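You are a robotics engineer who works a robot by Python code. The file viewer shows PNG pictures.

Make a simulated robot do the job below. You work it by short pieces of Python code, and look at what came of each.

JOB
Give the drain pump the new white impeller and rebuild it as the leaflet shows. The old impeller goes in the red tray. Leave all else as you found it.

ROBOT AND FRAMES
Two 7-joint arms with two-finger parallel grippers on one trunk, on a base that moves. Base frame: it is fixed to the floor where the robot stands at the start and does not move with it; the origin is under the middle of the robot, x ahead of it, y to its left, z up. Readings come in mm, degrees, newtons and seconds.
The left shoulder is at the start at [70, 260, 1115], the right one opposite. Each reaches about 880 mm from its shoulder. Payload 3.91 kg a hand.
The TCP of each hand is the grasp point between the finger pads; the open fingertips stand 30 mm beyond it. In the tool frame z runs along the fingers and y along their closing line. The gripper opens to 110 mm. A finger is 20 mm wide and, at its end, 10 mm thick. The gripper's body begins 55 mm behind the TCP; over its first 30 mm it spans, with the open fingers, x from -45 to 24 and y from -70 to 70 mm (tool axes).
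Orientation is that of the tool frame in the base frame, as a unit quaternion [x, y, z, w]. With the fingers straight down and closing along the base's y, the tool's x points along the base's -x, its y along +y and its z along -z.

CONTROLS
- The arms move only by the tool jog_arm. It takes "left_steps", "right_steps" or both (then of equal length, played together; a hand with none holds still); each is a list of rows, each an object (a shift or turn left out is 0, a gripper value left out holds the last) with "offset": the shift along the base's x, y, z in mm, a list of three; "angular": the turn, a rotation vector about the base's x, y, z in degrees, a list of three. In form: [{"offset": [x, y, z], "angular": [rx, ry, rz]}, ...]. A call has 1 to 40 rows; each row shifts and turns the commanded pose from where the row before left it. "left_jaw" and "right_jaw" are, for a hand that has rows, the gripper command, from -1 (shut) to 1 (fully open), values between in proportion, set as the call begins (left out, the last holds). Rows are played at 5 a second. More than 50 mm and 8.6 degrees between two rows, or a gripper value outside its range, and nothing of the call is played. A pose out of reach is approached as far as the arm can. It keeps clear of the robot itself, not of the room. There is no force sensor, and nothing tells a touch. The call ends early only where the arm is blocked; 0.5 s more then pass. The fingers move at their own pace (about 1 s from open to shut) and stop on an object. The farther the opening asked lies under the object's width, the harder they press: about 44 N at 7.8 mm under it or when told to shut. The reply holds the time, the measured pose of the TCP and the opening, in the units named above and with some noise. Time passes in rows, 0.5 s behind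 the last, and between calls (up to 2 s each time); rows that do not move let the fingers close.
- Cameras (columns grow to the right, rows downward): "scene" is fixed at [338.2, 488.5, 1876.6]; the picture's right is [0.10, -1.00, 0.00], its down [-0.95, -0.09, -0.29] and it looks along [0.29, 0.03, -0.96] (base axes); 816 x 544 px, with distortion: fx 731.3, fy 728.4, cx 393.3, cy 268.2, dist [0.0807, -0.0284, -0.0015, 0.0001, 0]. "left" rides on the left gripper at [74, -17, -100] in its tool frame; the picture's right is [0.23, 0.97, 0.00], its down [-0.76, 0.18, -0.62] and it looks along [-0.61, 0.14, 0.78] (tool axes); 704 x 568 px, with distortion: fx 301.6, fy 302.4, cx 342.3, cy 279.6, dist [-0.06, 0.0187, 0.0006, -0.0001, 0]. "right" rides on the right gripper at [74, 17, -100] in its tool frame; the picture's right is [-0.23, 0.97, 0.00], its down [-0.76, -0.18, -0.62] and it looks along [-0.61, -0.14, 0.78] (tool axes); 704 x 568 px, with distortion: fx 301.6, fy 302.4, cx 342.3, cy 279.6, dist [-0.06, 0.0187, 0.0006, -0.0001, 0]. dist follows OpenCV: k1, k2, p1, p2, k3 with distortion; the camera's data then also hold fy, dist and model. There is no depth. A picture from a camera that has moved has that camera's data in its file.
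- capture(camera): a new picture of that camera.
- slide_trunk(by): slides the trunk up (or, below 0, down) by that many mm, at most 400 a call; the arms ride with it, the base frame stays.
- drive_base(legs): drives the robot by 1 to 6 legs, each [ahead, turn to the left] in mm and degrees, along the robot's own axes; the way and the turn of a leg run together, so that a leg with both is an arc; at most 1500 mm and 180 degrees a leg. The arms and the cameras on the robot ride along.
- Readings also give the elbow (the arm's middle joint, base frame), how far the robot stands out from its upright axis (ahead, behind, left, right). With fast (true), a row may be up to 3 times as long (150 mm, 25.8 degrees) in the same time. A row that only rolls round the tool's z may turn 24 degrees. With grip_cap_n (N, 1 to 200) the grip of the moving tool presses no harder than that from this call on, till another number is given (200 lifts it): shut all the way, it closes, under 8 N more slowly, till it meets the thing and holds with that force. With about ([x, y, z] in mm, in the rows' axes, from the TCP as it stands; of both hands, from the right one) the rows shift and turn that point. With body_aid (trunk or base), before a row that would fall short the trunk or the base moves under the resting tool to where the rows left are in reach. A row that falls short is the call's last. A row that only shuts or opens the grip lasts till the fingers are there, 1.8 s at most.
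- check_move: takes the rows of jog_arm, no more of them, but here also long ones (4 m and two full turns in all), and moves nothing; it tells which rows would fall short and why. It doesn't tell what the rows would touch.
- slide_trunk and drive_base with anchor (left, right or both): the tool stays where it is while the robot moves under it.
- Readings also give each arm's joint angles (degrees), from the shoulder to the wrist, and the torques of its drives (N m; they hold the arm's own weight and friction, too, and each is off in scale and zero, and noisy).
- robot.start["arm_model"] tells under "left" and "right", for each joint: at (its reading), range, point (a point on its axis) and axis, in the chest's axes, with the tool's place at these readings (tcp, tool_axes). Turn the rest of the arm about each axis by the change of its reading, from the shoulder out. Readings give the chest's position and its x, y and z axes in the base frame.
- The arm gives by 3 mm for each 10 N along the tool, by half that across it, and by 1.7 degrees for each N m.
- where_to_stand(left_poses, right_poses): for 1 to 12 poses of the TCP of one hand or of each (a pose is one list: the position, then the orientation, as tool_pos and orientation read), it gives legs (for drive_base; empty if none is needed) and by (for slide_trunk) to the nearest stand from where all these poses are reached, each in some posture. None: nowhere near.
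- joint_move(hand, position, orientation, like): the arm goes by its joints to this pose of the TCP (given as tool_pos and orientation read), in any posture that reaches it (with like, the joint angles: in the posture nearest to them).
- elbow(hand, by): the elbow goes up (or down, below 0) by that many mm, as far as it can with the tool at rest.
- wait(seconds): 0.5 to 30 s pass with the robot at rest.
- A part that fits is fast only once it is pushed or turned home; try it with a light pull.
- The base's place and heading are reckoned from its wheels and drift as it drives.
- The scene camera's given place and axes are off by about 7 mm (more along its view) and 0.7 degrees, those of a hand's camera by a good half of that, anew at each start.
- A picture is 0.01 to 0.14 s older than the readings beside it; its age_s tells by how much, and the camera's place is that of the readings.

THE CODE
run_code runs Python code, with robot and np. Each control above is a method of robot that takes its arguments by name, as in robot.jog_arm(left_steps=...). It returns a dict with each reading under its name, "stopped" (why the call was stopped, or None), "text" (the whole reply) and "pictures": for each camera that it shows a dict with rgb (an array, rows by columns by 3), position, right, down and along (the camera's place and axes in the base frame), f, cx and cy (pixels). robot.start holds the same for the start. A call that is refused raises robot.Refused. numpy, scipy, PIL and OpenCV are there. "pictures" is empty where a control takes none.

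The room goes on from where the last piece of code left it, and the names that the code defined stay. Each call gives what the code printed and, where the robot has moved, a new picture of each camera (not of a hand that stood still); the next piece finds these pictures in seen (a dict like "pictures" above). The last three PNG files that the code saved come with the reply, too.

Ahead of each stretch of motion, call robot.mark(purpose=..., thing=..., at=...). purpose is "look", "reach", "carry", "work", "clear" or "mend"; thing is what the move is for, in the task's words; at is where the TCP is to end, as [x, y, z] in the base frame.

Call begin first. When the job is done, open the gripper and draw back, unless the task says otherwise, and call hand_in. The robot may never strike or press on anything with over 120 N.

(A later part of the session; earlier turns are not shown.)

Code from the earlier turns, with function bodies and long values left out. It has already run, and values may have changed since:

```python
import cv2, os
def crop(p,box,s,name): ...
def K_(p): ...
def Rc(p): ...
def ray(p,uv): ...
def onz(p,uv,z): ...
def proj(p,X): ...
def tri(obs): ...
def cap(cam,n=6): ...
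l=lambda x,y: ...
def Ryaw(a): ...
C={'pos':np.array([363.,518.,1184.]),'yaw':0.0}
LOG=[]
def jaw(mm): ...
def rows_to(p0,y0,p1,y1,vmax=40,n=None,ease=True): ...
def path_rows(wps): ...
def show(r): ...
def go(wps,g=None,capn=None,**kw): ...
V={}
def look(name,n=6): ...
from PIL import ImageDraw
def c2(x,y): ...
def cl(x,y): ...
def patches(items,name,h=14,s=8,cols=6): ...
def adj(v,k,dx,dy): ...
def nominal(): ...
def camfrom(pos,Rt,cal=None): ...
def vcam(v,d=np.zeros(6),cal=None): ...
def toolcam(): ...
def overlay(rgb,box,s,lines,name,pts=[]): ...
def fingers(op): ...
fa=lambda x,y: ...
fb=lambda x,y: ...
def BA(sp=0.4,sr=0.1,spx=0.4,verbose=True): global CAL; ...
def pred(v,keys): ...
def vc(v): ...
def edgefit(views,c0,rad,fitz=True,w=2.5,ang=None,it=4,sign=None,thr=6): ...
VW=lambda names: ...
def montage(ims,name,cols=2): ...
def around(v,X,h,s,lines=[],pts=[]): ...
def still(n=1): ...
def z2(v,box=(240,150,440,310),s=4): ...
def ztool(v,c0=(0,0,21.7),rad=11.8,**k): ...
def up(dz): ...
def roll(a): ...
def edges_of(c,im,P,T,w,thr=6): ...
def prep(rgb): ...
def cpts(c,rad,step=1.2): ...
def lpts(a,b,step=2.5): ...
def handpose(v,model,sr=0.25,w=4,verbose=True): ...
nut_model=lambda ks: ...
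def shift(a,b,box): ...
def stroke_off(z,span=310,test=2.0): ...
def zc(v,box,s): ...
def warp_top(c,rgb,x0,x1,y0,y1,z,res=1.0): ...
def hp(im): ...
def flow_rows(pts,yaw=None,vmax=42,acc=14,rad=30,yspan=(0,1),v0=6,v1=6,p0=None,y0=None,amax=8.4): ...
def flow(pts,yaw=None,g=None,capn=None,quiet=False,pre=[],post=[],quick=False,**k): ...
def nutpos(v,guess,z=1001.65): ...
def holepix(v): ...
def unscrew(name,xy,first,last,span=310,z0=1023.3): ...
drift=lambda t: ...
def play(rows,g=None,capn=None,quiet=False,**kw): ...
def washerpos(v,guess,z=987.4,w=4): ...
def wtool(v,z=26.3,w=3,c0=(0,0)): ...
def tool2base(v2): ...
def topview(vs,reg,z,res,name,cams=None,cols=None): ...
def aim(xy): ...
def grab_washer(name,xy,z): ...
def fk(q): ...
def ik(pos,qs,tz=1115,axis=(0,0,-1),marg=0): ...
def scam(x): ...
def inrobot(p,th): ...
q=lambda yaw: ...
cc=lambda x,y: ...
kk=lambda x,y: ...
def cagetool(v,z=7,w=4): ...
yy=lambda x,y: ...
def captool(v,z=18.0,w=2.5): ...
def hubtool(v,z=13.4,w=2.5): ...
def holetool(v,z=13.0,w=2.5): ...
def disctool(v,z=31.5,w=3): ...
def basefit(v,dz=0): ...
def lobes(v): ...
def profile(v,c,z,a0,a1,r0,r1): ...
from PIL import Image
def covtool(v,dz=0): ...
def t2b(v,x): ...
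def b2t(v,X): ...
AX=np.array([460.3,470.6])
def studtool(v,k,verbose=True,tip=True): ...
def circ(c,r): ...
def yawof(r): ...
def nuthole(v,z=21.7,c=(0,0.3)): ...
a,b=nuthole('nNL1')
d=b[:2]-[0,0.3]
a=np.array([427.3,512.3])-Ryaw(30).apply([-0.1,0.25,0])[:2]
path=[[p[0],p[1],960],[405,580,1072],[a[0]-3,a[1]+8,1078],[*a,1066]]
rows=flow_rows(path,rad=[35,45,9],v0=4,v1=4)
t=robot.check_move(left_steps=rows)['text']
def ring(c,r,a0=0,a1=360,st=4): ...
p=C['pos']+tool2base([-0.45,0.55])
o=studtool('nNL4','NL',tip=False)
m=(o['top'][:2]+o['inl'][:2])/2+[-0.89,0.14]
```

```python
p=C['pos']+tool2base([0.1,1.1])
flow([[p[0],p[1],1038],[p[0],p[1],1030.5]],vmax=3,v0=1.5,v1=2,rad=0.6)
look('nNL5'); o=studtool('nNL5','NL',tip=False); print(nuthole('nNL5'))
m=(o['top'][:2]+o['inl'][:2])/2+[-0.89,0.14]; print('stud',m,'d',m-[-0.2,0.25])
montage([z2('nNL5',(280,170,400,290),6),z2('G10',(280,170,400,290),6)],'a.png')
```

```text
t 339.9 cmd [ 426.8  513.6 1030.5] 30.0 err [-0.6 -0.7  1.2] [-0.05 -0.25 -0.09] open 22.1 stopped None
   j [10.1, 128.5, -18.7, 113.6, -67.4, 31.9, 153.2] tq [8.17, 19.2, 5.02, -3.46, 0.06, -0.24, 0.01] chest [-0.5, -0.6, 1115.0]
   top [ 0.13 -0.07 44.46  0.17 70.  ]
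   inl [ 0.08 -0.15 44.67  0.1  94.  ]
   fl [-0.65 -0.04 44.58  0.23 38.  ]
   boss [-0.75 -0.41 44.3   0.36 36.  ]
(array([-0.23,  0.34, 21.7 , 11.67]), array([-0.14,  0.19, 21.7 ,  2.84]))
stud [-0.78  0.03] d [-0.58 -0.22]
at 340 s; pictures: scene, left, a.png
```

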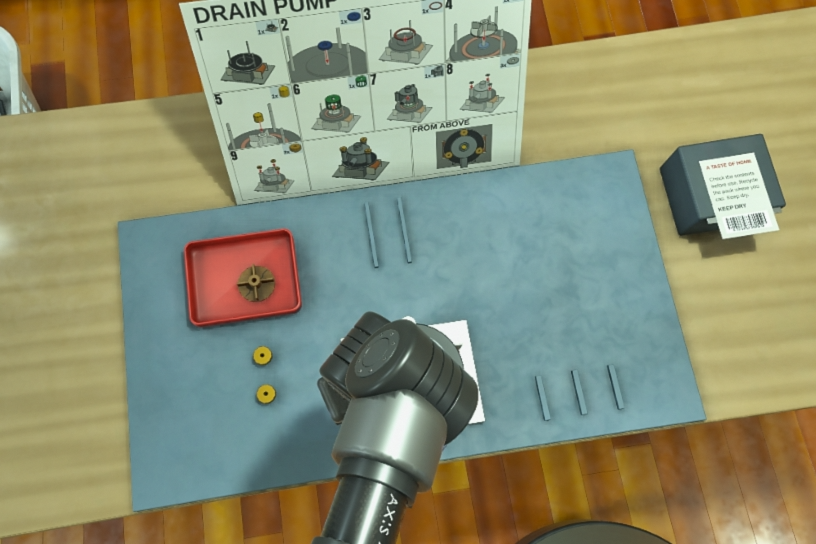

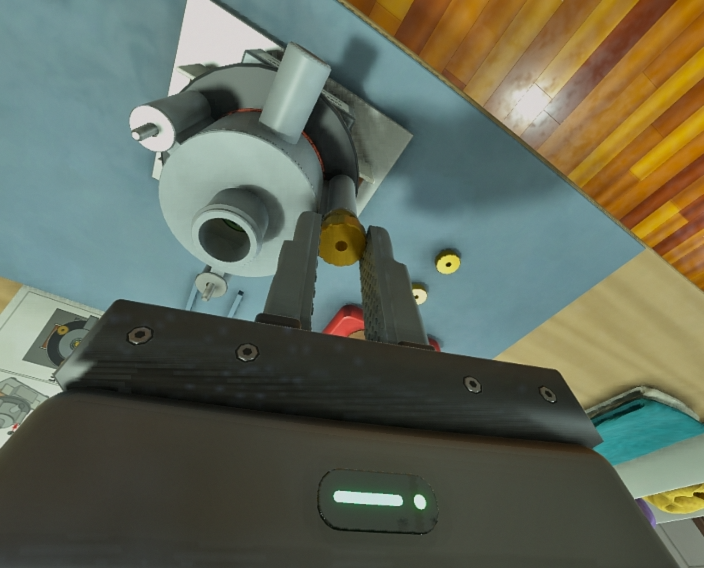

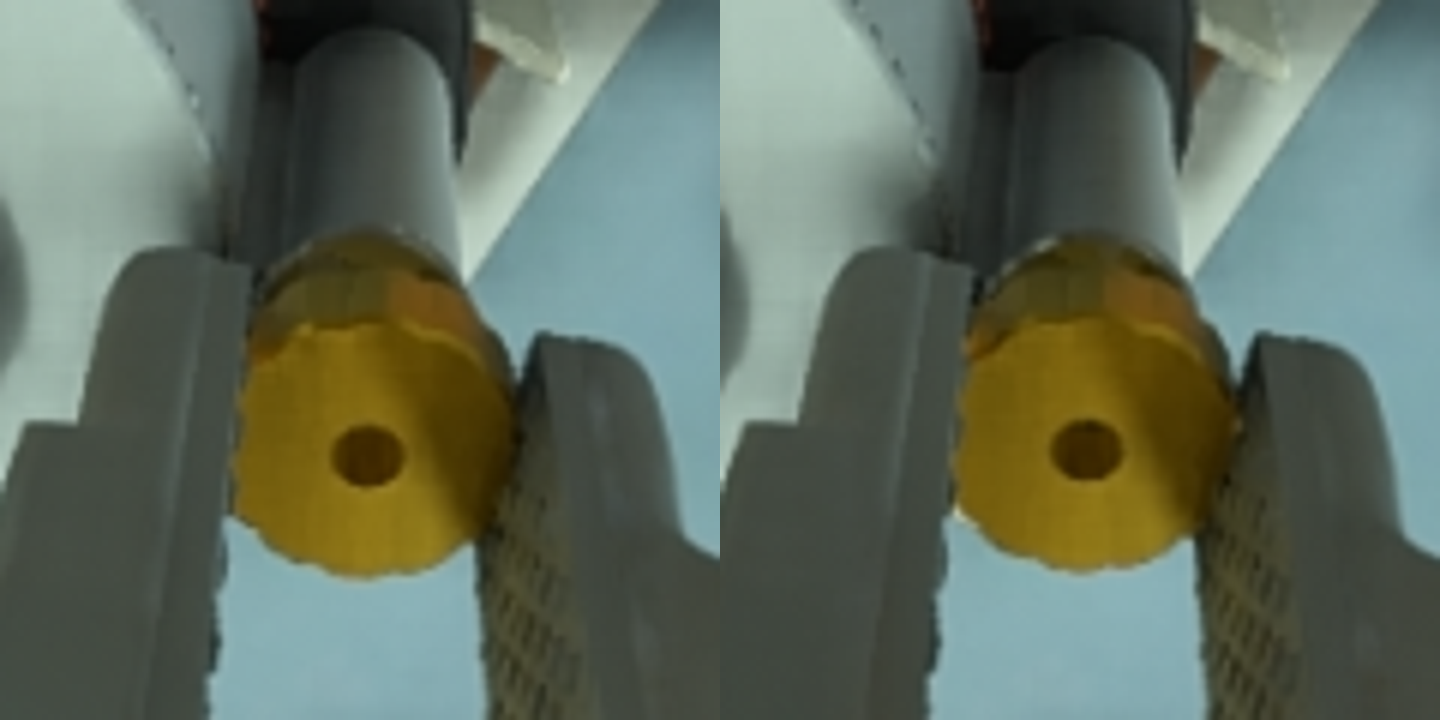

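```python
def depth(v):
    cv=[(toolcam(),V[v]['rgb'])]; g=b2t(v,[*AX,986.2])
    top=edgefit(cv,g,41.25,fitz='r',w=4); inl=edgefit(cv,g-[0,0,26.5],11.7,fitz='r',w=4)
    return np.round([top[0][2],inl[0][2]+26.4],2)
for v in ['G1','G2','G3','G4','G5','G6','G7','G8','G9','G10','NRo0','NRc0','NRc1','NRc2','NRc3','NRc4','Fo0','Fc0']:
    print(v,V[v]['cmd'],depth(v),nuthole(v)[1][:2])
robot.mark(purpose='work',thing='brass thumb nut',at=[427.2,513.3,1025])
flow([[427.2,513.3,1025.6]],vmax=2.5,v0=2,v1=2)
look('nNL6'); print(depth('nNL6'),nuthole('nNL6'))
```

```text
G1 (array([ 427.15,  511.25, 1024.  ]), np.float64(-275.10055555555573)) [37.58 37.33] [-0.22  0.14]
G2 (array([ 427.15,  511.25, 1024.  ]), np.float64(-228.10555555555572)) [37.87 37.57] [-0.52  0.41]
G3 (array([ 427.15,  511.25, 1024.  ]), np.float64(29.879444444444427)) [37.96 38.1 ] [-0.25  0.15]
G4 (array([ 427.15,  511.25, 1026.5 ]), np.float64(29.877222222222205)) [37.77 38.11] [-0.23  0.14]
G5 (array([ 427.15,  511.25, 1027.  ]), np.float64(29.82777777777775)) [39.42 39.48] [0.02 0.1 ]
G6 (array([ 427.15,  511.25, 1028.7 ]), np.float64(29.78277777777775)) [40.69 40.94] [-0.46 -0.02]
G7 (array([ 427.15,  511.25, 1027.1 ]), np.float64(-280.2388888888889)) [41.93 41.67] [-0.5  0.1]
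G8 (array([ 427.25,  512.8 , 1026.5 ]), np.float64(29.73499999999998)) [40.81 40.87] [0.31 0.13]
G9 (array([ 427.25,  512.8 , 1029.  ]), np.float64(29.731111111111094)) [40.8  40.85] [0.31 0.13]
G10 (array([ 427.25,  512.8 , 1029.5 ]), np.float64(29.686111111111092)) [43.18 43.2 ] [ 0.37 -0.01]
NRo0 (array([ 450.45,  418.3 , 1023.3 ]), np.float64(-292.392)) [39.96 39.22] [ 0.25 -0.17]
NRc0 (array([ 450.45,  418.3 , 1024.17]), np.float64(17.568499999999982)) [38.13 39.53] [0.26 0.13]
NRc1 (array([ 450.45,  418.3 , 1025.04]), np.float64(17.50287499999998)) [38.45 46.52] [0.44 0.12]
NRc2 (array([ 450.45,  418.3 , 1025.91]), np.float64(17.415374999999983)) [38.78 36.51] [-0.35  0.12]
NRc3 (array([ 450.45,  418.3 , 1026.78]), np.float64(17.350624999999983)) [39.64 31.61] [0.12 0.11]
NRc4 (array([ 450.45,  418.3 , 1027.65]), np.float64(17.28324999999998)) [40.91 41.56] [ 0.65 -0.03]
Fo0 (array([ 513.4,  483.3, 1023.3]), np.float64(-288.81050000000005)) [35.04 26.07] [-0.04 -0.22]
Fc0 (array([ 513.4 ,  483.3 , 1024.17]), np.float64(21.14166666666659)) [38.47 38.21] [-0.84  0.13]
t 340.6 cmd [ 427.2  513.3 1025.6] 30.0 err [-0.4  0.5  0. ] [-0.13 -0.39 -0.09] open 22.1 stopped None
   j [10.0, 128.1, -18.9, 113.8, -67.3, 31.3, 153.3] tq [6.97, 19.21, 4.78, -3.27, 0.0, -0.33, -0.07] chest [-0.5, -0.5, 1115.0]
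[40.63 40.63] (array([-0.21,  0.32, 21.7 , 11.68]), array([-0.13,  0.18, 21.7 ,  2.84]))
at 341 s; pictures: scene, left
```

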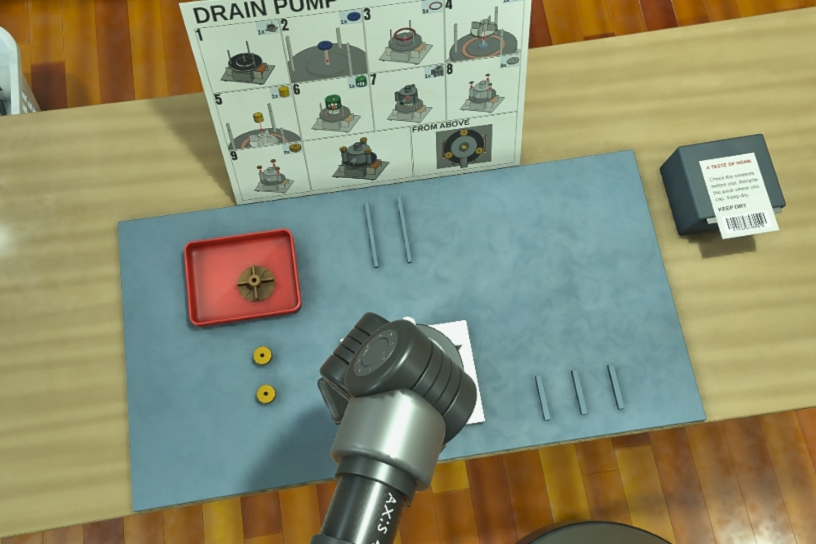

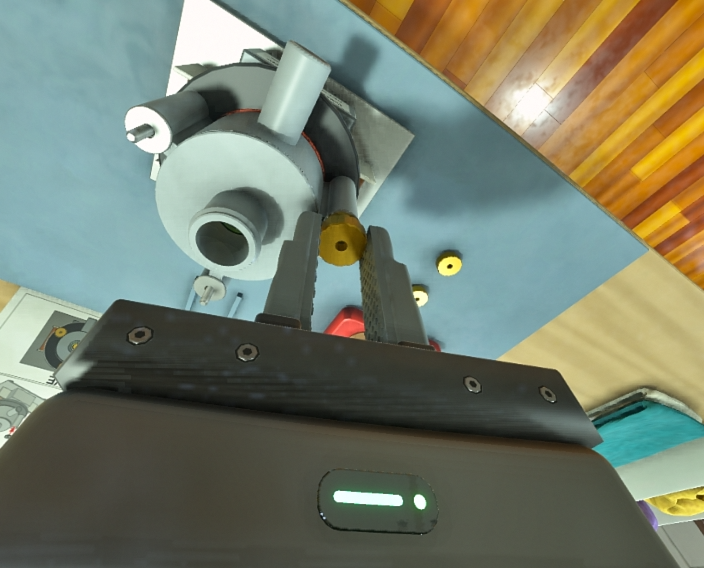

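```python
play(up(-0.7)+roll(-310))
look('nNL7'); print(depth('nNL7'),nuthole('nNL7'),'ref G1',depth('G1'))
montage([z2('nNL7',(240,130,440,330),4),z2('G1',(240,130,440,330),4)],'a.png')
```

```text
t 343.9 cmd [ 427.2  513.3 1024.9] -280.0 err [-0.4 -0.1  0.6] [ 0.31 -0.19 -0.07] open 22.1 stopped None
   j [5.7, 135.4, -25.5, 115.0, -53.8, 33.2, -154.0] tq [7.27, 18.76, 4.81, -3.31, 0.86, -0.26, -0.09] chest [-0.1, 0.7, 1116.1]
[39.56 39.3 ] (array([-0.19,  0.35, 21.7 , 11.67]), array([-0.13,  0.19, 21.7 ,  2.84])) ref G1 [37.58 37.33]
at 344 s; pictures: scene, left, a.png
```

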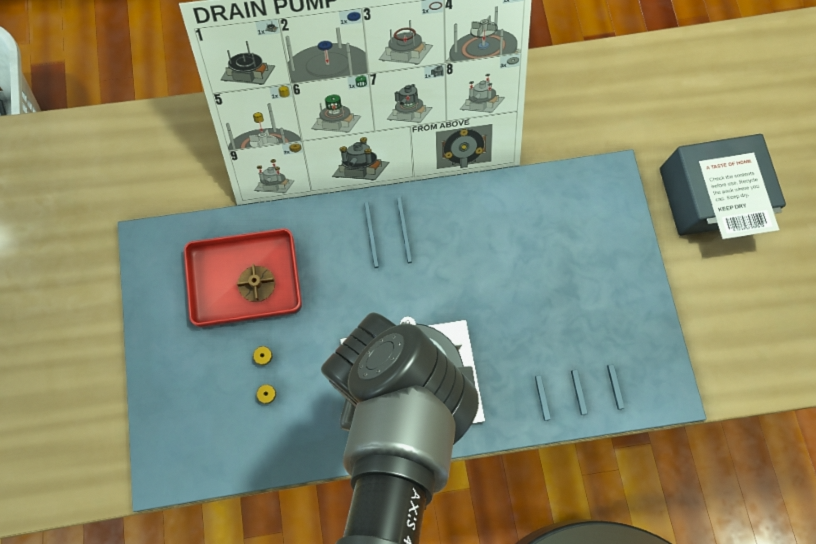

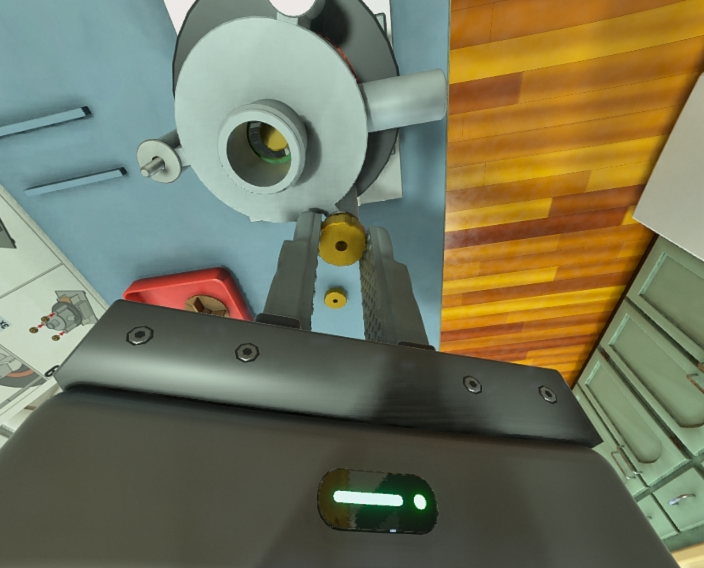

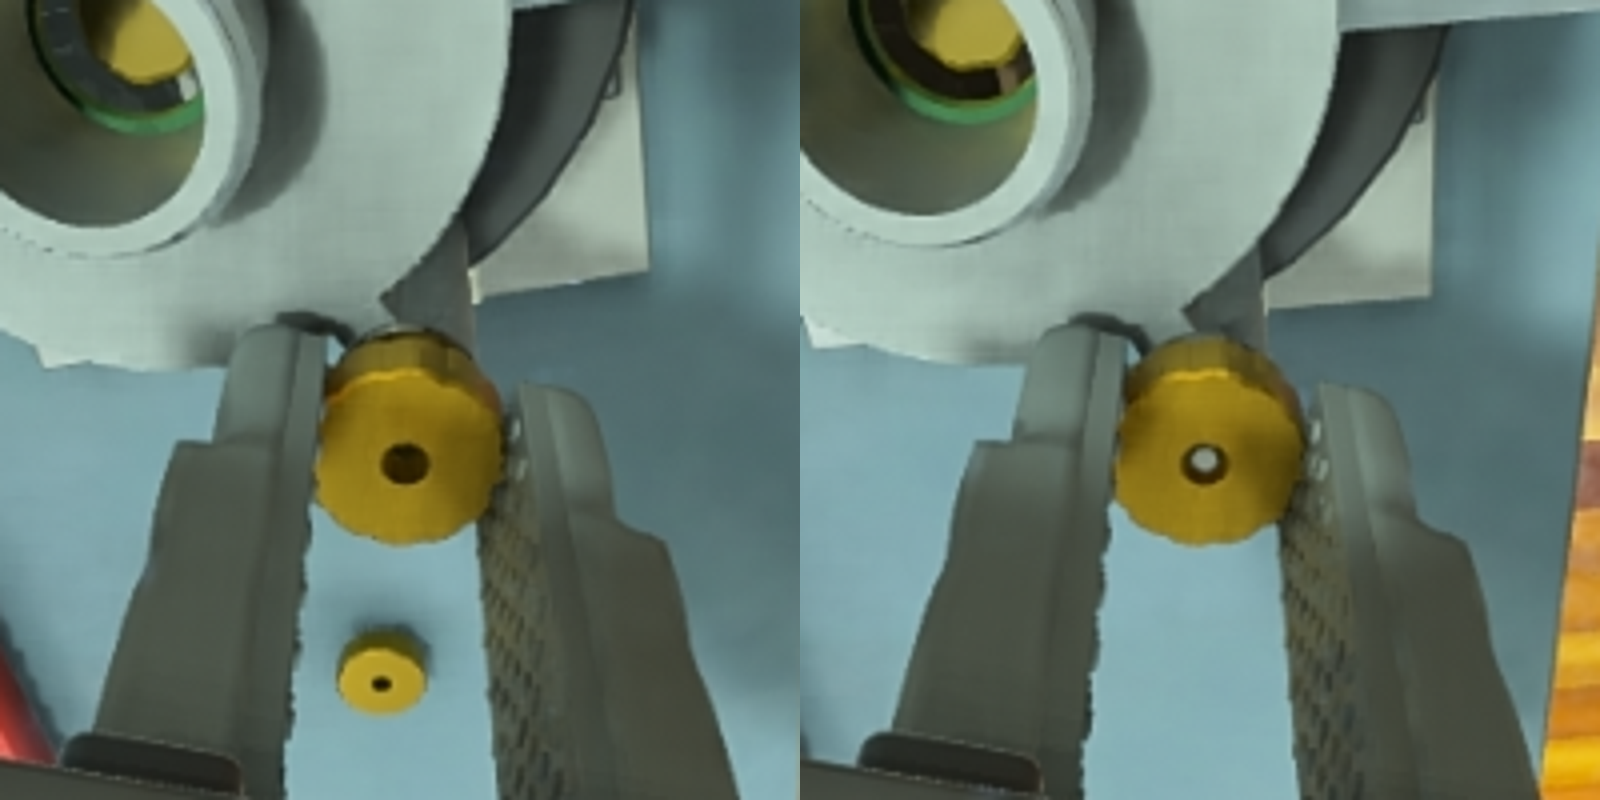

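```python
def back(name,ang=310):
    play(still(1)+roll(ang),g=33,quiet=True); look(name,4); a,b=nuthole(name); r=LOG[-1][2]
    print(name,'open: depth',depth(name),'hole',b[:2],'op',r['left_opening']); return b[:2]
def stroke(name,ang=310,dz=-0.7,d=None):
    first=still(1) if d is None else [{'offset':tool2base(d).tolist()}]+still(1)
    play(first+(up(dz) if dz else [])+roll(-ang),g=0,capn=200,quiet=True); look(name,4); a,b=nuthole(name); r=LOG[-1][2]
    print(name,'cmd',C['pos'],round(C['yaw']),'depth',depth(name),'hole',b[:2],'op',r['left_opening'],'tq',r['left_joint torques'],'j7',r['left_joint angles'][6],'yawerr',round((yawof(r)-C['yaw']+180)%360-180,1))
for i in (2,3):
    h=back(f'sNL{i}o')
    stroke(f'sNL{i}c')
montage([z2(v,(270,170,410,310),4) for v in ['sNL2o','sNL2c','sNL3o','sNL3c']],'a.png')
```

```text
sNL2o open: depth [38.89 39.09] hole [0.41 0.39] op 33.1
sNL2c cmd [ 427.2  513.3 1024.2] -280 depth [38.33 38.07] hole [0.67 0.27] op 22.0 tq [8.02, 18.49, 4.47, -2.73, 0.44, 0.21, 0.0] j7 -153.4 yawerr 0.0
sNL3o open: depth [38.19 38.47] hole [0.01 0.09] op 33.2
sNL3c cmd [ 427.2  513.3 1023.5] -280 depth [37.7  37.45] hole [0.07 0.24] op 22.0 tq [8.44, 18.88, 4.89, -2.6, 0.66, 0.15, 0.02] j7 -154.3 yawerr -0.2
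at 359 s; pictures: scene, a.png
```

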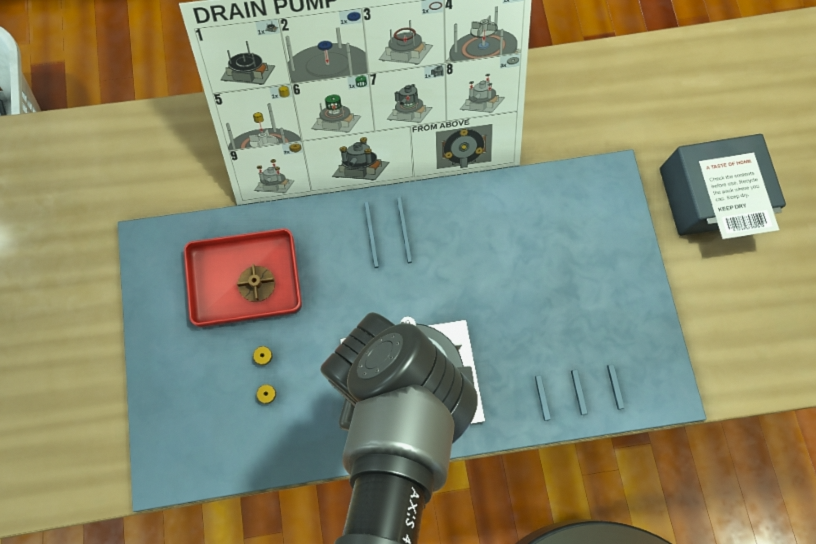

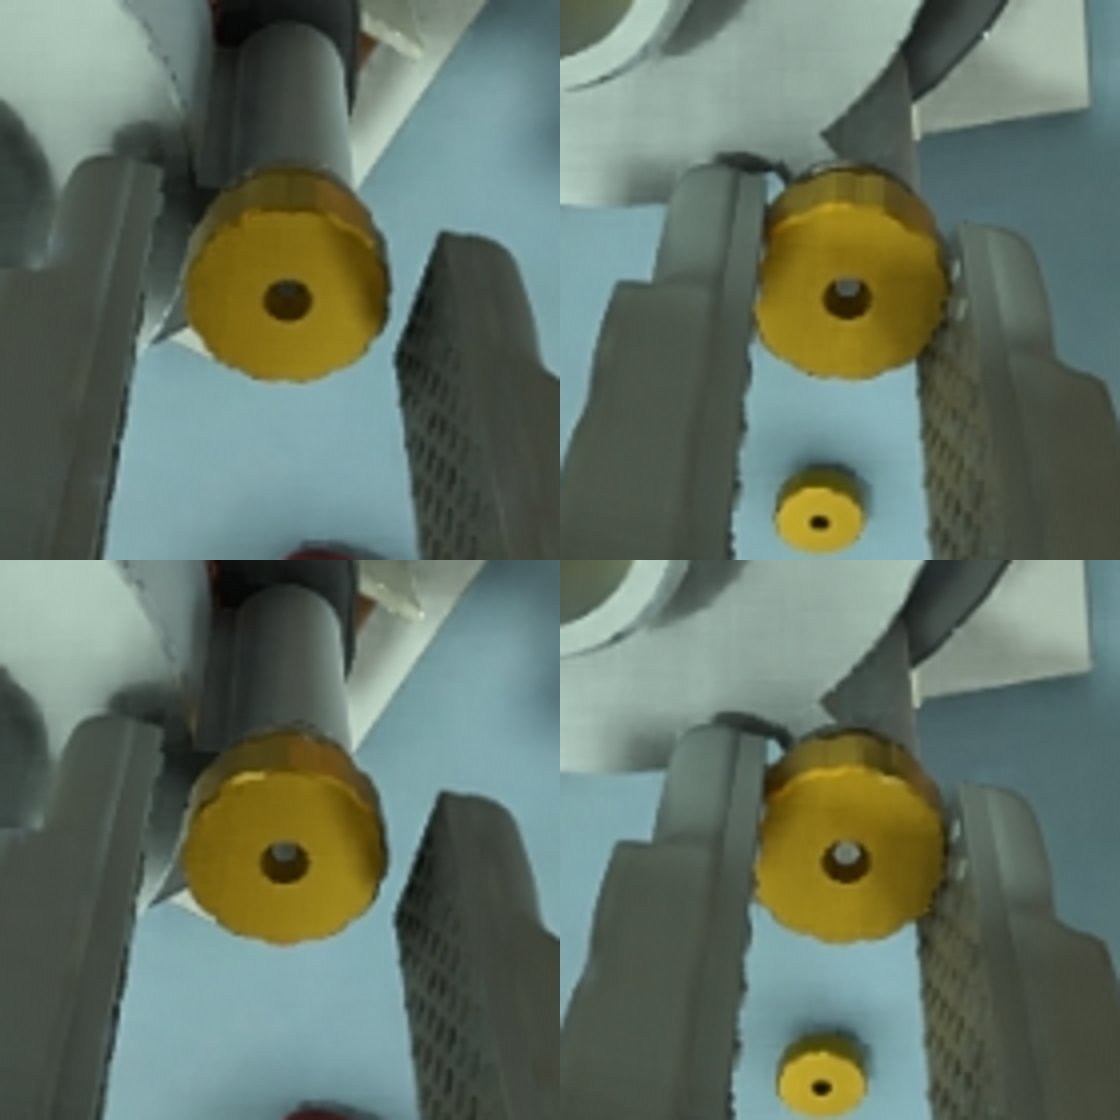

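```python
def holecrop(v,z=21.7,s=30,h=9):
    a,b=nuthole(v,z); u=proj(toolcam(),b[:3]); 
    M=np.array([[s,0,(h-u[0])*s],[0,s,(h-u[1])*s]]); im=cv2.warpAffine(V[v]['rgb'],M,(2*h*s,2*h*s),flags=cv2.INTER_CUBIC)
    im=Image.fromarray(np.clip(im*1.5,0,255).astype(np.uint8)); d=ImageDraw.Draw(im); d.text((4,4),v,fill=(255,255,255))
    for k,dep in enumerate([0,1,2,3,4]):
        q=proj(toolcam(),b[:3]+[0,0,dep]+np.array([-1.6,0.37,0])); y=(q[1]-u[1]+h)*s; d.line((20,y,90,y),fill=(255,0,0)); d.line((2*h*s-90,y,2*h*s-20,y),fill=(255,0,0)); d.text((5,y-5),str(dep),fill=(255,0,0))
    return im
montage([holecrop(v,s=20) for v in ['G1','G2','G3','G5','G6','nNL7','sNL2c','sNL3c','NRo0','Fo0']],'a.png',5)
```

```text
at 359 s; pictures: a.png
```

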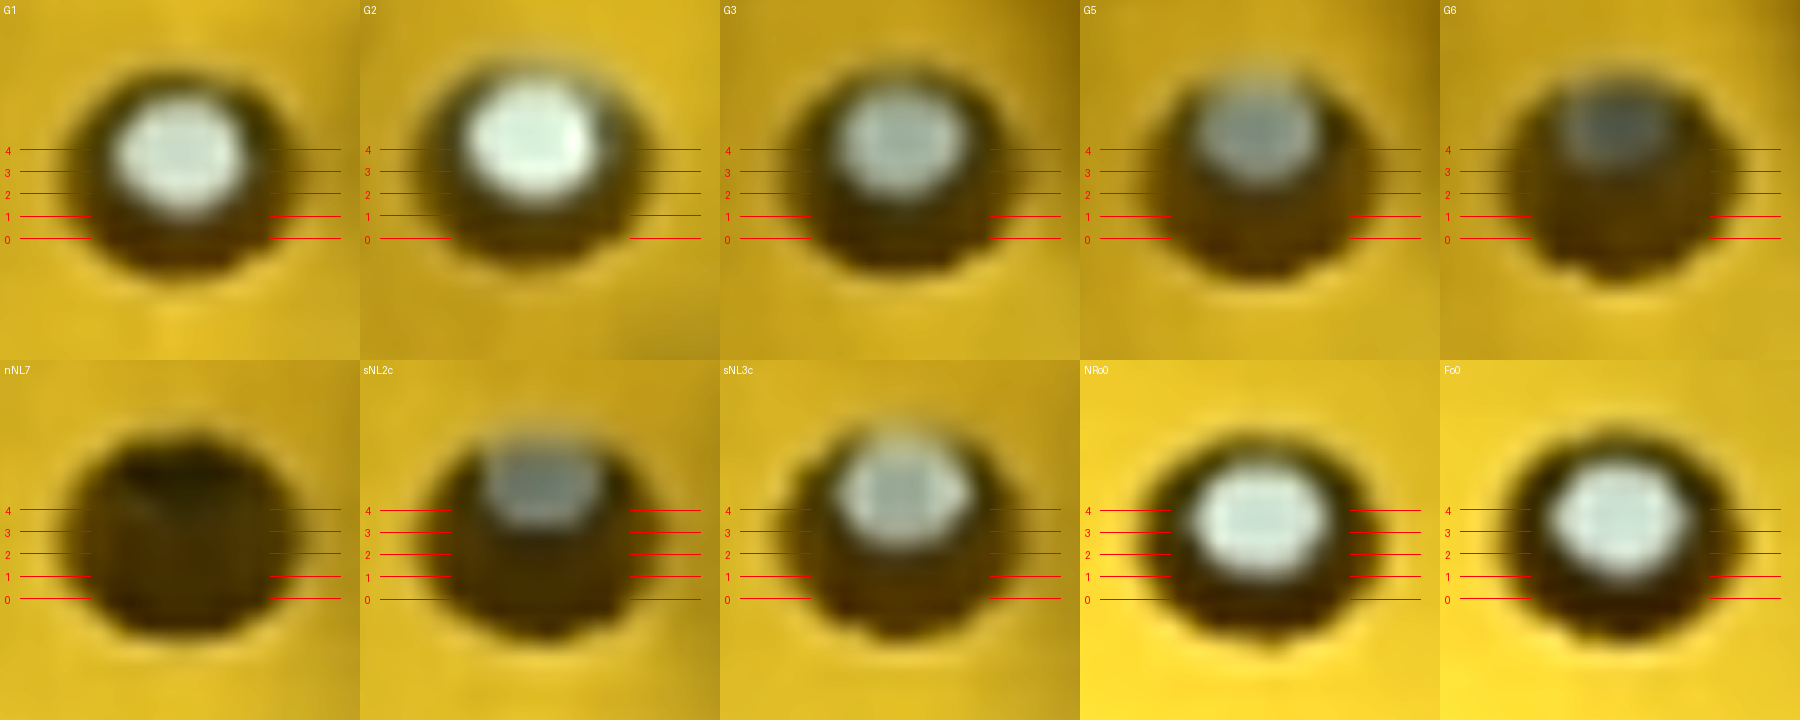

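```python
back('sNL4o'); stroke('sNL4c')
robot.mark(purpose='clear',thing='brass thumb nut',at=[427.2,513.3,1045])
play(still(1),g=34,quiet=True)
a=np.array([425.1,662.4])-Ryaw(18).apply([0,0.25,0])[:2]; p=C['pos'].copy()
rows=flow_rows([[p[0],p[1],1062],[425,640,1040],[*a,980],[*a,921]],yaw=18,rad=[18,45,25],v0=6,yspan=(0.1,0.95),amax=20)
print(len(rows)); t=robot.check_move(left_steps=rows)['text']; print(t[:300]); assert 'every row' in t
robot.mark(purpose='reach',thing='brass thumb nut',at=[*a,903])
play(rows,fast=True)
look('nNR0'); print(nuthole('nNR0',39.5))
montage([holecrop('sNL4c',s=20),z2('nNR0',(280,170,400,290),4)],'a.png')
```

```text
sNL4o open: depth [37.29 37.56] hole [-0.07  0.74] op 33.2
sNL4c cmd [ 427.2  513.3 1022.8] -280 depth [36.78 36.54] hole [0.38 0.25] op 22.4 tq [7.52, 18.56, 4.71, -2.87, 0.62, 0.37, -0.09] j7 -153.6 yawerr -0.1
18
every row is in reach
t 370.9 cmd [425.2 662.2 921. ] 18.0 err [0.9 0.1 0.6] [-0.29 -0.39  0.19] open 34.0 stopped None
   j [15.4, 111.2, -36.0, 85.8, -71.5, 21.9, 111.2] tq [6.62, 25.34, 5.45, -2.3, -0.15, -0.17, -0.1] chest [1.0, 0.3, 1116.0]
(array([ 0.67,  1.23, 39.5 , 11.92]), array([ 0.56,  1.11, 39.5 ,  2.83]))
at 371 s; pictures: scene, left, a.png
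```

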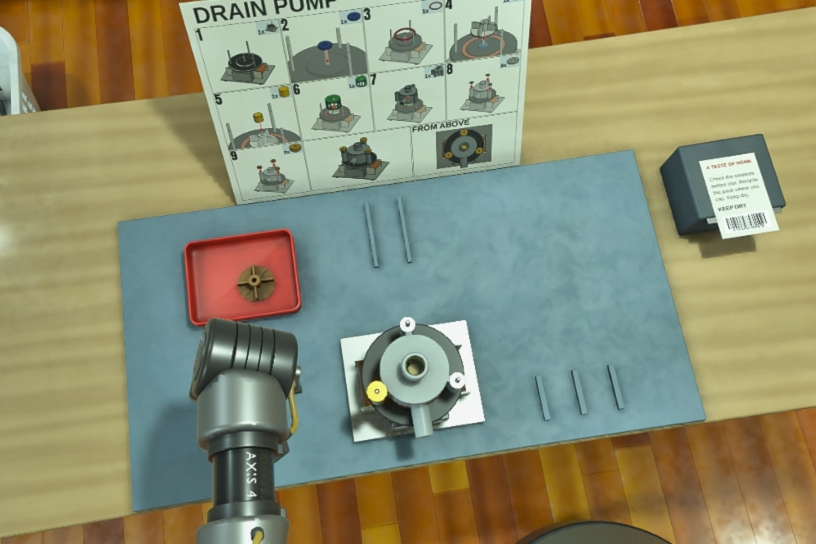

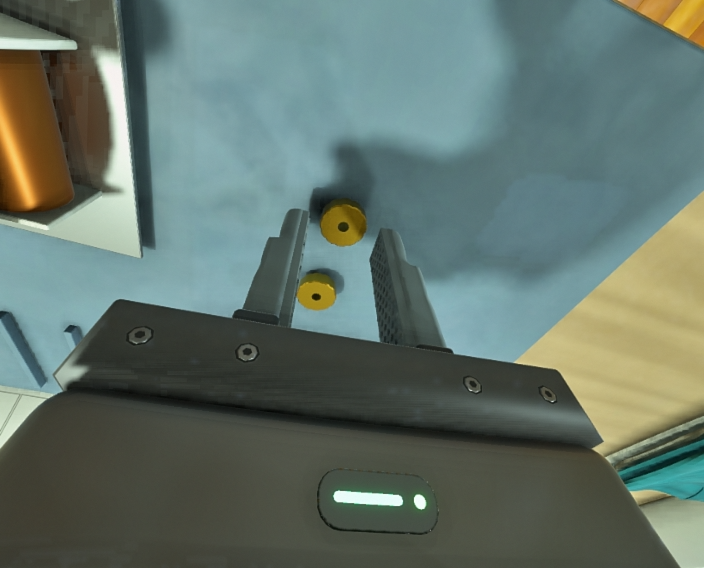

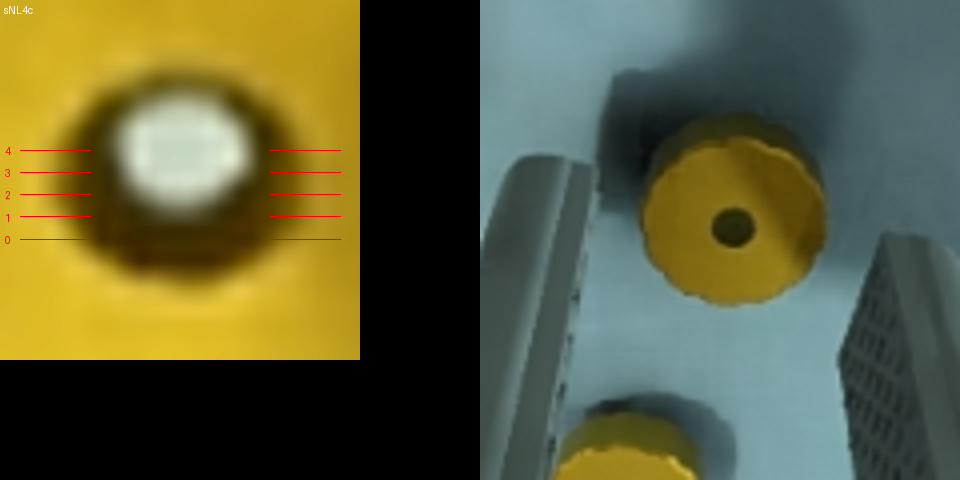

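```python
p=C['pos']+tool2base([0.45,0.65])
flow([[p[0],p[1],903.0]],vmax=10,v1=3,quiet=True)
look('nNR1'); a,b=nuthole('nNR1'); print(a,b)
d=b[:2]-[0,0.25]; assert np.abs(d).max()<2
if abs(d[0])>0.6: play([{'offset':tool2base(d*0.8).tolist()}]+still(1),g=0,capn=200)
else: play(still(1),g=0,capn=200)
look('nNR2'); a,b=nuthole('nNR2'); print(a,b); HN=b[:2]
robot.mark(purpose='carry',thing='brass thumb nut',at=[450,418.3,1026])
a=np.array([449.9,418.5])-Ryaw(15).apply([*HN,0])[:2]; p=C['pos'].copy()
path=[[p[0],p[1],970],[430,585,1078],[a[0]-1,a[1]+10,1080],[*a,1066]]
rows=flow_rows(path,yaw=15,rad=[40,45,10],v0=4,v1=4); t=robot.check_move(left_steps=rows)['text']; print(t[:300]); assert 'every row' in t
play(rows)
look('nNR3'); print(nuthole('nNR3'))
o=studtool('nNR3','NR'); w=wtool('nNR3',z=78.4,c0=o['top'][:2]); print(w)
overlay(V['nNR3']['rgb'],(290,150,400,280),8,[circ(w[0],9.8),circ(w[0][:3]-[0,0,11.6],1.6)],'a.png')
```

```text
[-0.52 -0.21 21.7  12.1 ] [-0.86 -0.25 21.7   2.84]
t 372.9 cmd [425.4 662.5 903. ] 18.0 err [-1.2 -0.1  0.7] [-0.29 -0.39  0.06] open 22.2 stopped None
   j [16.3, 109.7, -38.0, 86.1, -70.1, 20.5, 111.5] tq [7.28, 25.39, 5.19, -2.29, -0.02, -0.22, -0.05] chest [1.1, 0.4, 1116.0]
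[ 0.62  0.38 21.7  11.71] [ 0.43  0.   21.7   2.81]
every row is in reach
t 375.8 cmd [ 450.3  418.6 1066. ] 15.0 err [ 0.6 -1.3 -1.2] [-0.1  -0.13  0.17] open 22.2 stopped None
   j [0.6, 133.3, 0.4, 119.7, -65.6, 36.9, 156.1] tq [10.05, 15.81, 4.48, -3.73, 0.09, -0.14, -0.1] chest [0.9, 0.5, 1114.8]
(array([ 0.27,  0.15, 21.7 , 11.51]), array([ 0.39, -0.03, 21.7 ,  2.81]))
   top [ 0.26  0.79 80.16  0.21 65.  ]
   inl [ 4.4  -2.44 73.53  0.2  75.  ]
   fl [-0.07  0.43 78.85  0.19 43.  ]
   boss [-0.05  2.33 79.8   0.38 69.  ]
   tip [-0.95  1.44 66.8   0.33 69.  ]
(array([-0.72,  1.53, 78.4 ,  9.73]), np.float64(0.21799750826731626), 91)
at 376 s; pictures: scene, left, a.png
```

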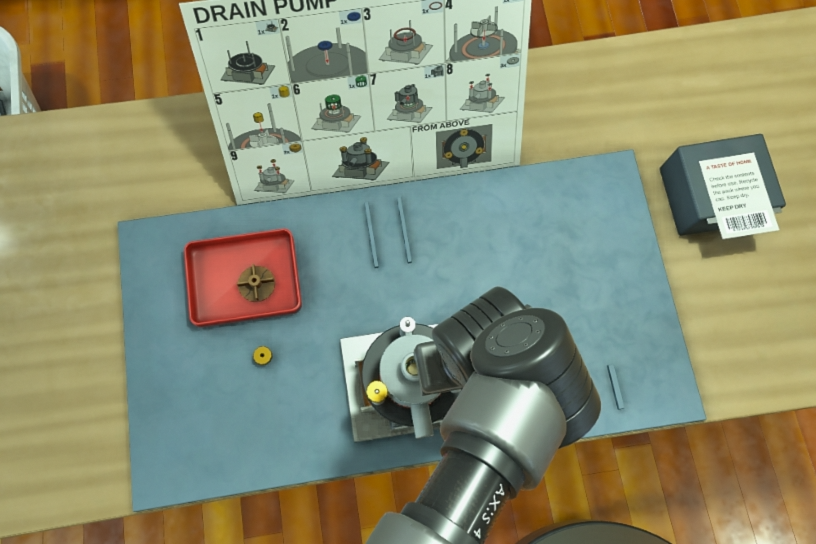

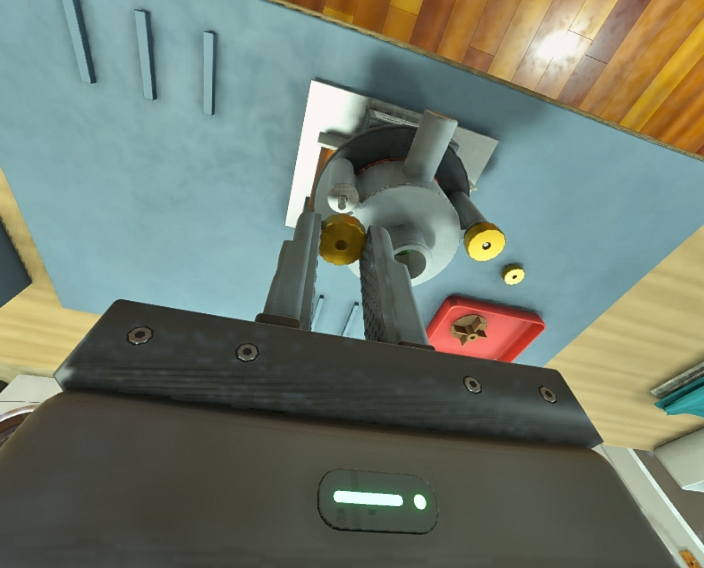

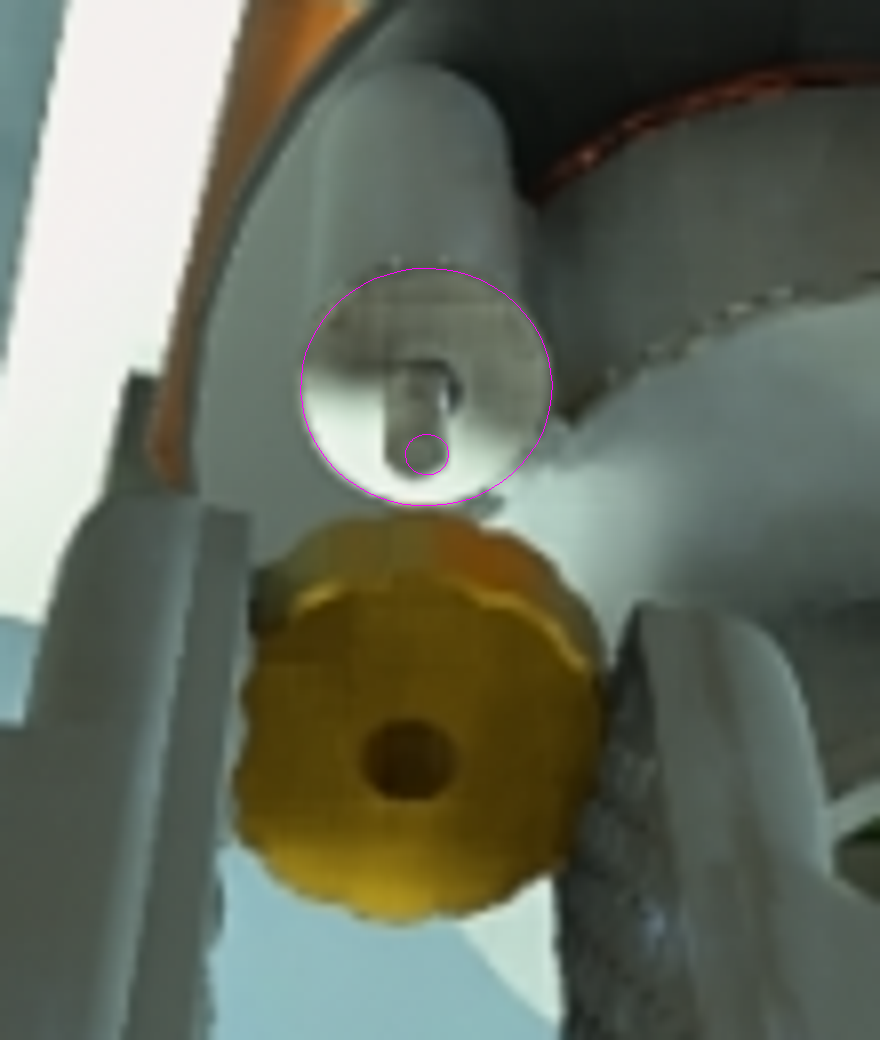

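```python
p=C['pos']+tool2base([-0.7,0.45])
flow([[p[0],p[1],1039.5]],vmax=10,v0=4,v1=3)
look('nNR4'); o=studtool('nNR4','NR',tip=False); cv=[(toolcam(),V['nNR4']['rgb'])]
w=edgefit(cv,[0,1,51.9],9.75,fitz='xy',w=3,ang=[(-110,85)]); print(w)
w3=edgefit([(toolcam(),V['nNR3']['rgb'])],[-0.7,1.5,78.4],9.75,fitz='xy',w=3,ang=[(-110,85)]); print(w3)
print(nutpos('nNR3',(427.2,513),1002.5),nutpos('nNR4',(427.2,513),1002.5))
overlay(V['nNR4']['rgb'],(290,160,400,290),8,[circ(w[0],9.75)],'a.png')
```

```text
t 376.8 cmd [ 450.9  419.2 1039.5] 15.0 err [ 0.4 -0.5  1.5] [-0.1  -0.13  0.17] open 22.2 stopped None
   j [-0.9, 130.7, -0.4, 121.5, -64.5, 32.8, 157.5] tq [10.62, 16.59, 4.75, -3.16, 0.07, -0.22, 0.04] chest [1.1, 0.4, 1114.8]
   top [ 2.15 -1.15 53.17  0.17 61.  ]
   inl [ 1.68 -0.43 54.18  0.09 62.  ]
   fl [ 1.06 -0.81 53.65  0.19 40.  ]
   boss [ 1.47  0.45 53.3   0.45 62.  ]
(array([ 1.02, -0.1 , 51.9 ,  9.75]), np.float64(0.20352391849728918), 46)
(array([-0.83,  1.69, 78.4 ,  9.75]), np.float64(0.22635140850000507), 47)
(array([ 428.53,  513.21, 1002.5 ,   11.64]), array([ 428.52,  513.27, 1002.5 ,    2.74])) (array([ 428.21,  511.71, 1002.5 ,   11.62]), array([ 428.13,  511.62, 1002.5 ,    2.75]))
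at 377 s; pictures: scene, left, a.png
```

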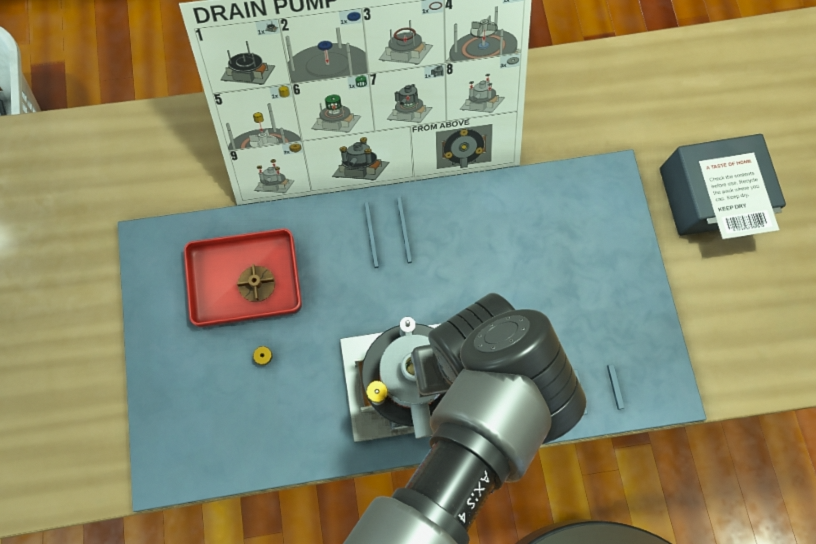

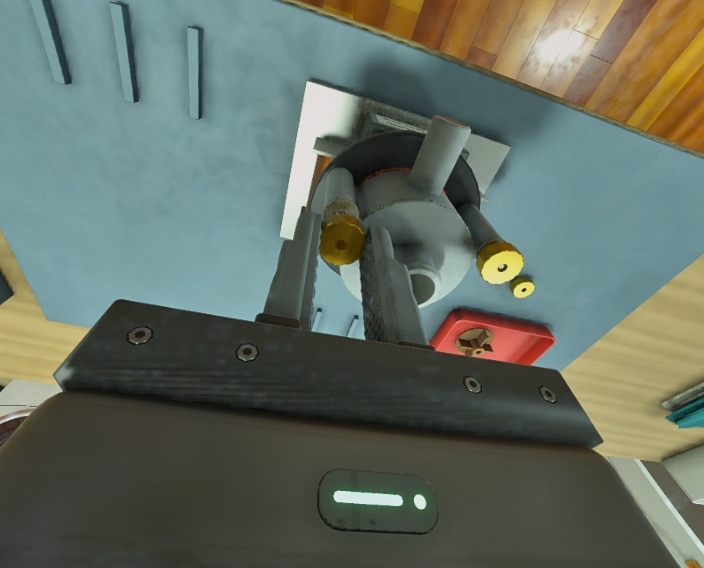

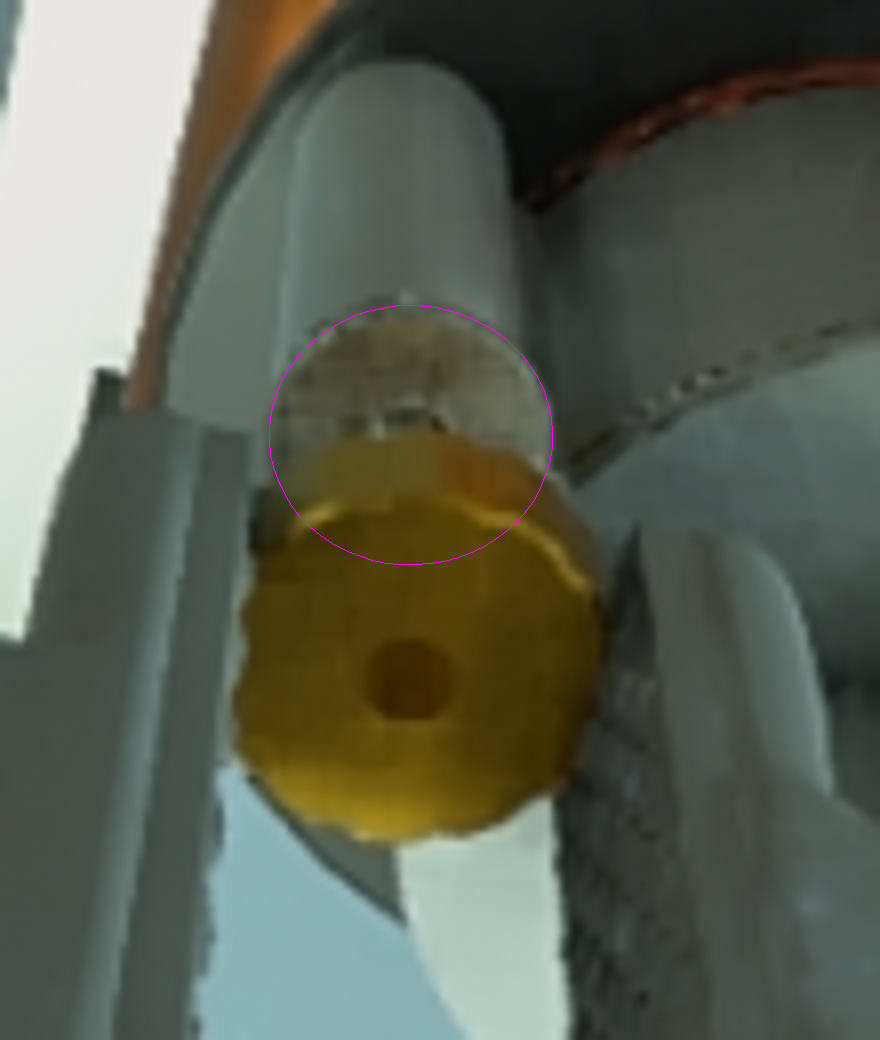

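```python
p=C['pos']+tool2base([0.55,-0.95])
flow([[p[0],p[1],1038.3],[p[0],p[1],1030.5]],vmax=3,v0=1.5,v1=2,rad=0.6)
look('nNR5'); o=studtool('nNR5','NR',tip=False); print(nuthole('nNR5'))
if o['top'][2]<45.5:
    robot.mark(purpose='work',thing='brass thumb nut',at=[p[0],p[1],1025])
    flow([[p[0],p[1],1025.4]],vmax=2.5,v0=2,v1=2)
    look('nNR6'); o=studtool('nNR6','NR',tip=False); print(nuthole('nNR6'))
    montage([z2('nNR6',(280,170,400,290),6),z2('NRc4',(280,170,400,290),6)],'a.png')
```

```text
t 378.0 cmd [ 450.6  418.1 1030.5] 15.0 err [ 0.5 -0.4  0.2] [-0.1  -0.13  0.17] open 22.2 stopped None
   j [-1.7, 129.9, -0.4, 122.2, -63.9, 31.4, 158.3] tq [10.48, 16.96, 4.78, -3.34, 0.02, -0.16, -0.02] chest [1.0, 0.4, 1114.8]
   top [ 2.17  0.17 43.9   0.15 66.  ]
   inl [ 1.06  1.32 45.37  0.01 55.  ]
   fl [ 0.7   0.81 44.5   0.19 42.  ]
   boss [ 0.17  1.52 44.3   0.33 49.  ]
(array([ 0.37,  0.13, 21.7 , 11.48]), array([ 0.41,  0.03, 21.7 ,  2.78]))
t 378.8 cmd [ 450.6  418.1 1025.4] 15.0 err [-0.3  1.   1.7] [-0.1  -0.13  0.17] open 22.2 stopped None
   j [-1.9, 129.6, -0.5, 122.4, -63.9, 30.9, 158.4] tq [10.56, 15.74, 4.15, -2.59, 0.13, -0.45, 0.08] chest [0.6, -0.0, 1114.9]
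   top [ 0.17  0.4  41.96  0.19 63.  ]
   inl [ 4.15 -2.27 37.65  0.2  61.  ]
   fl [ 0.08  0.45 41.51  0.19 43.  ]
   boss [ 0.41  1.   39.2   0.33 46.  ]
(array([ 0.47,  0.13, 21.7 , 11.49]), array([ 0.48,  0.05, 21.7 ,  2.79]))
at 379 s; pictures: scene, left, a.png
```

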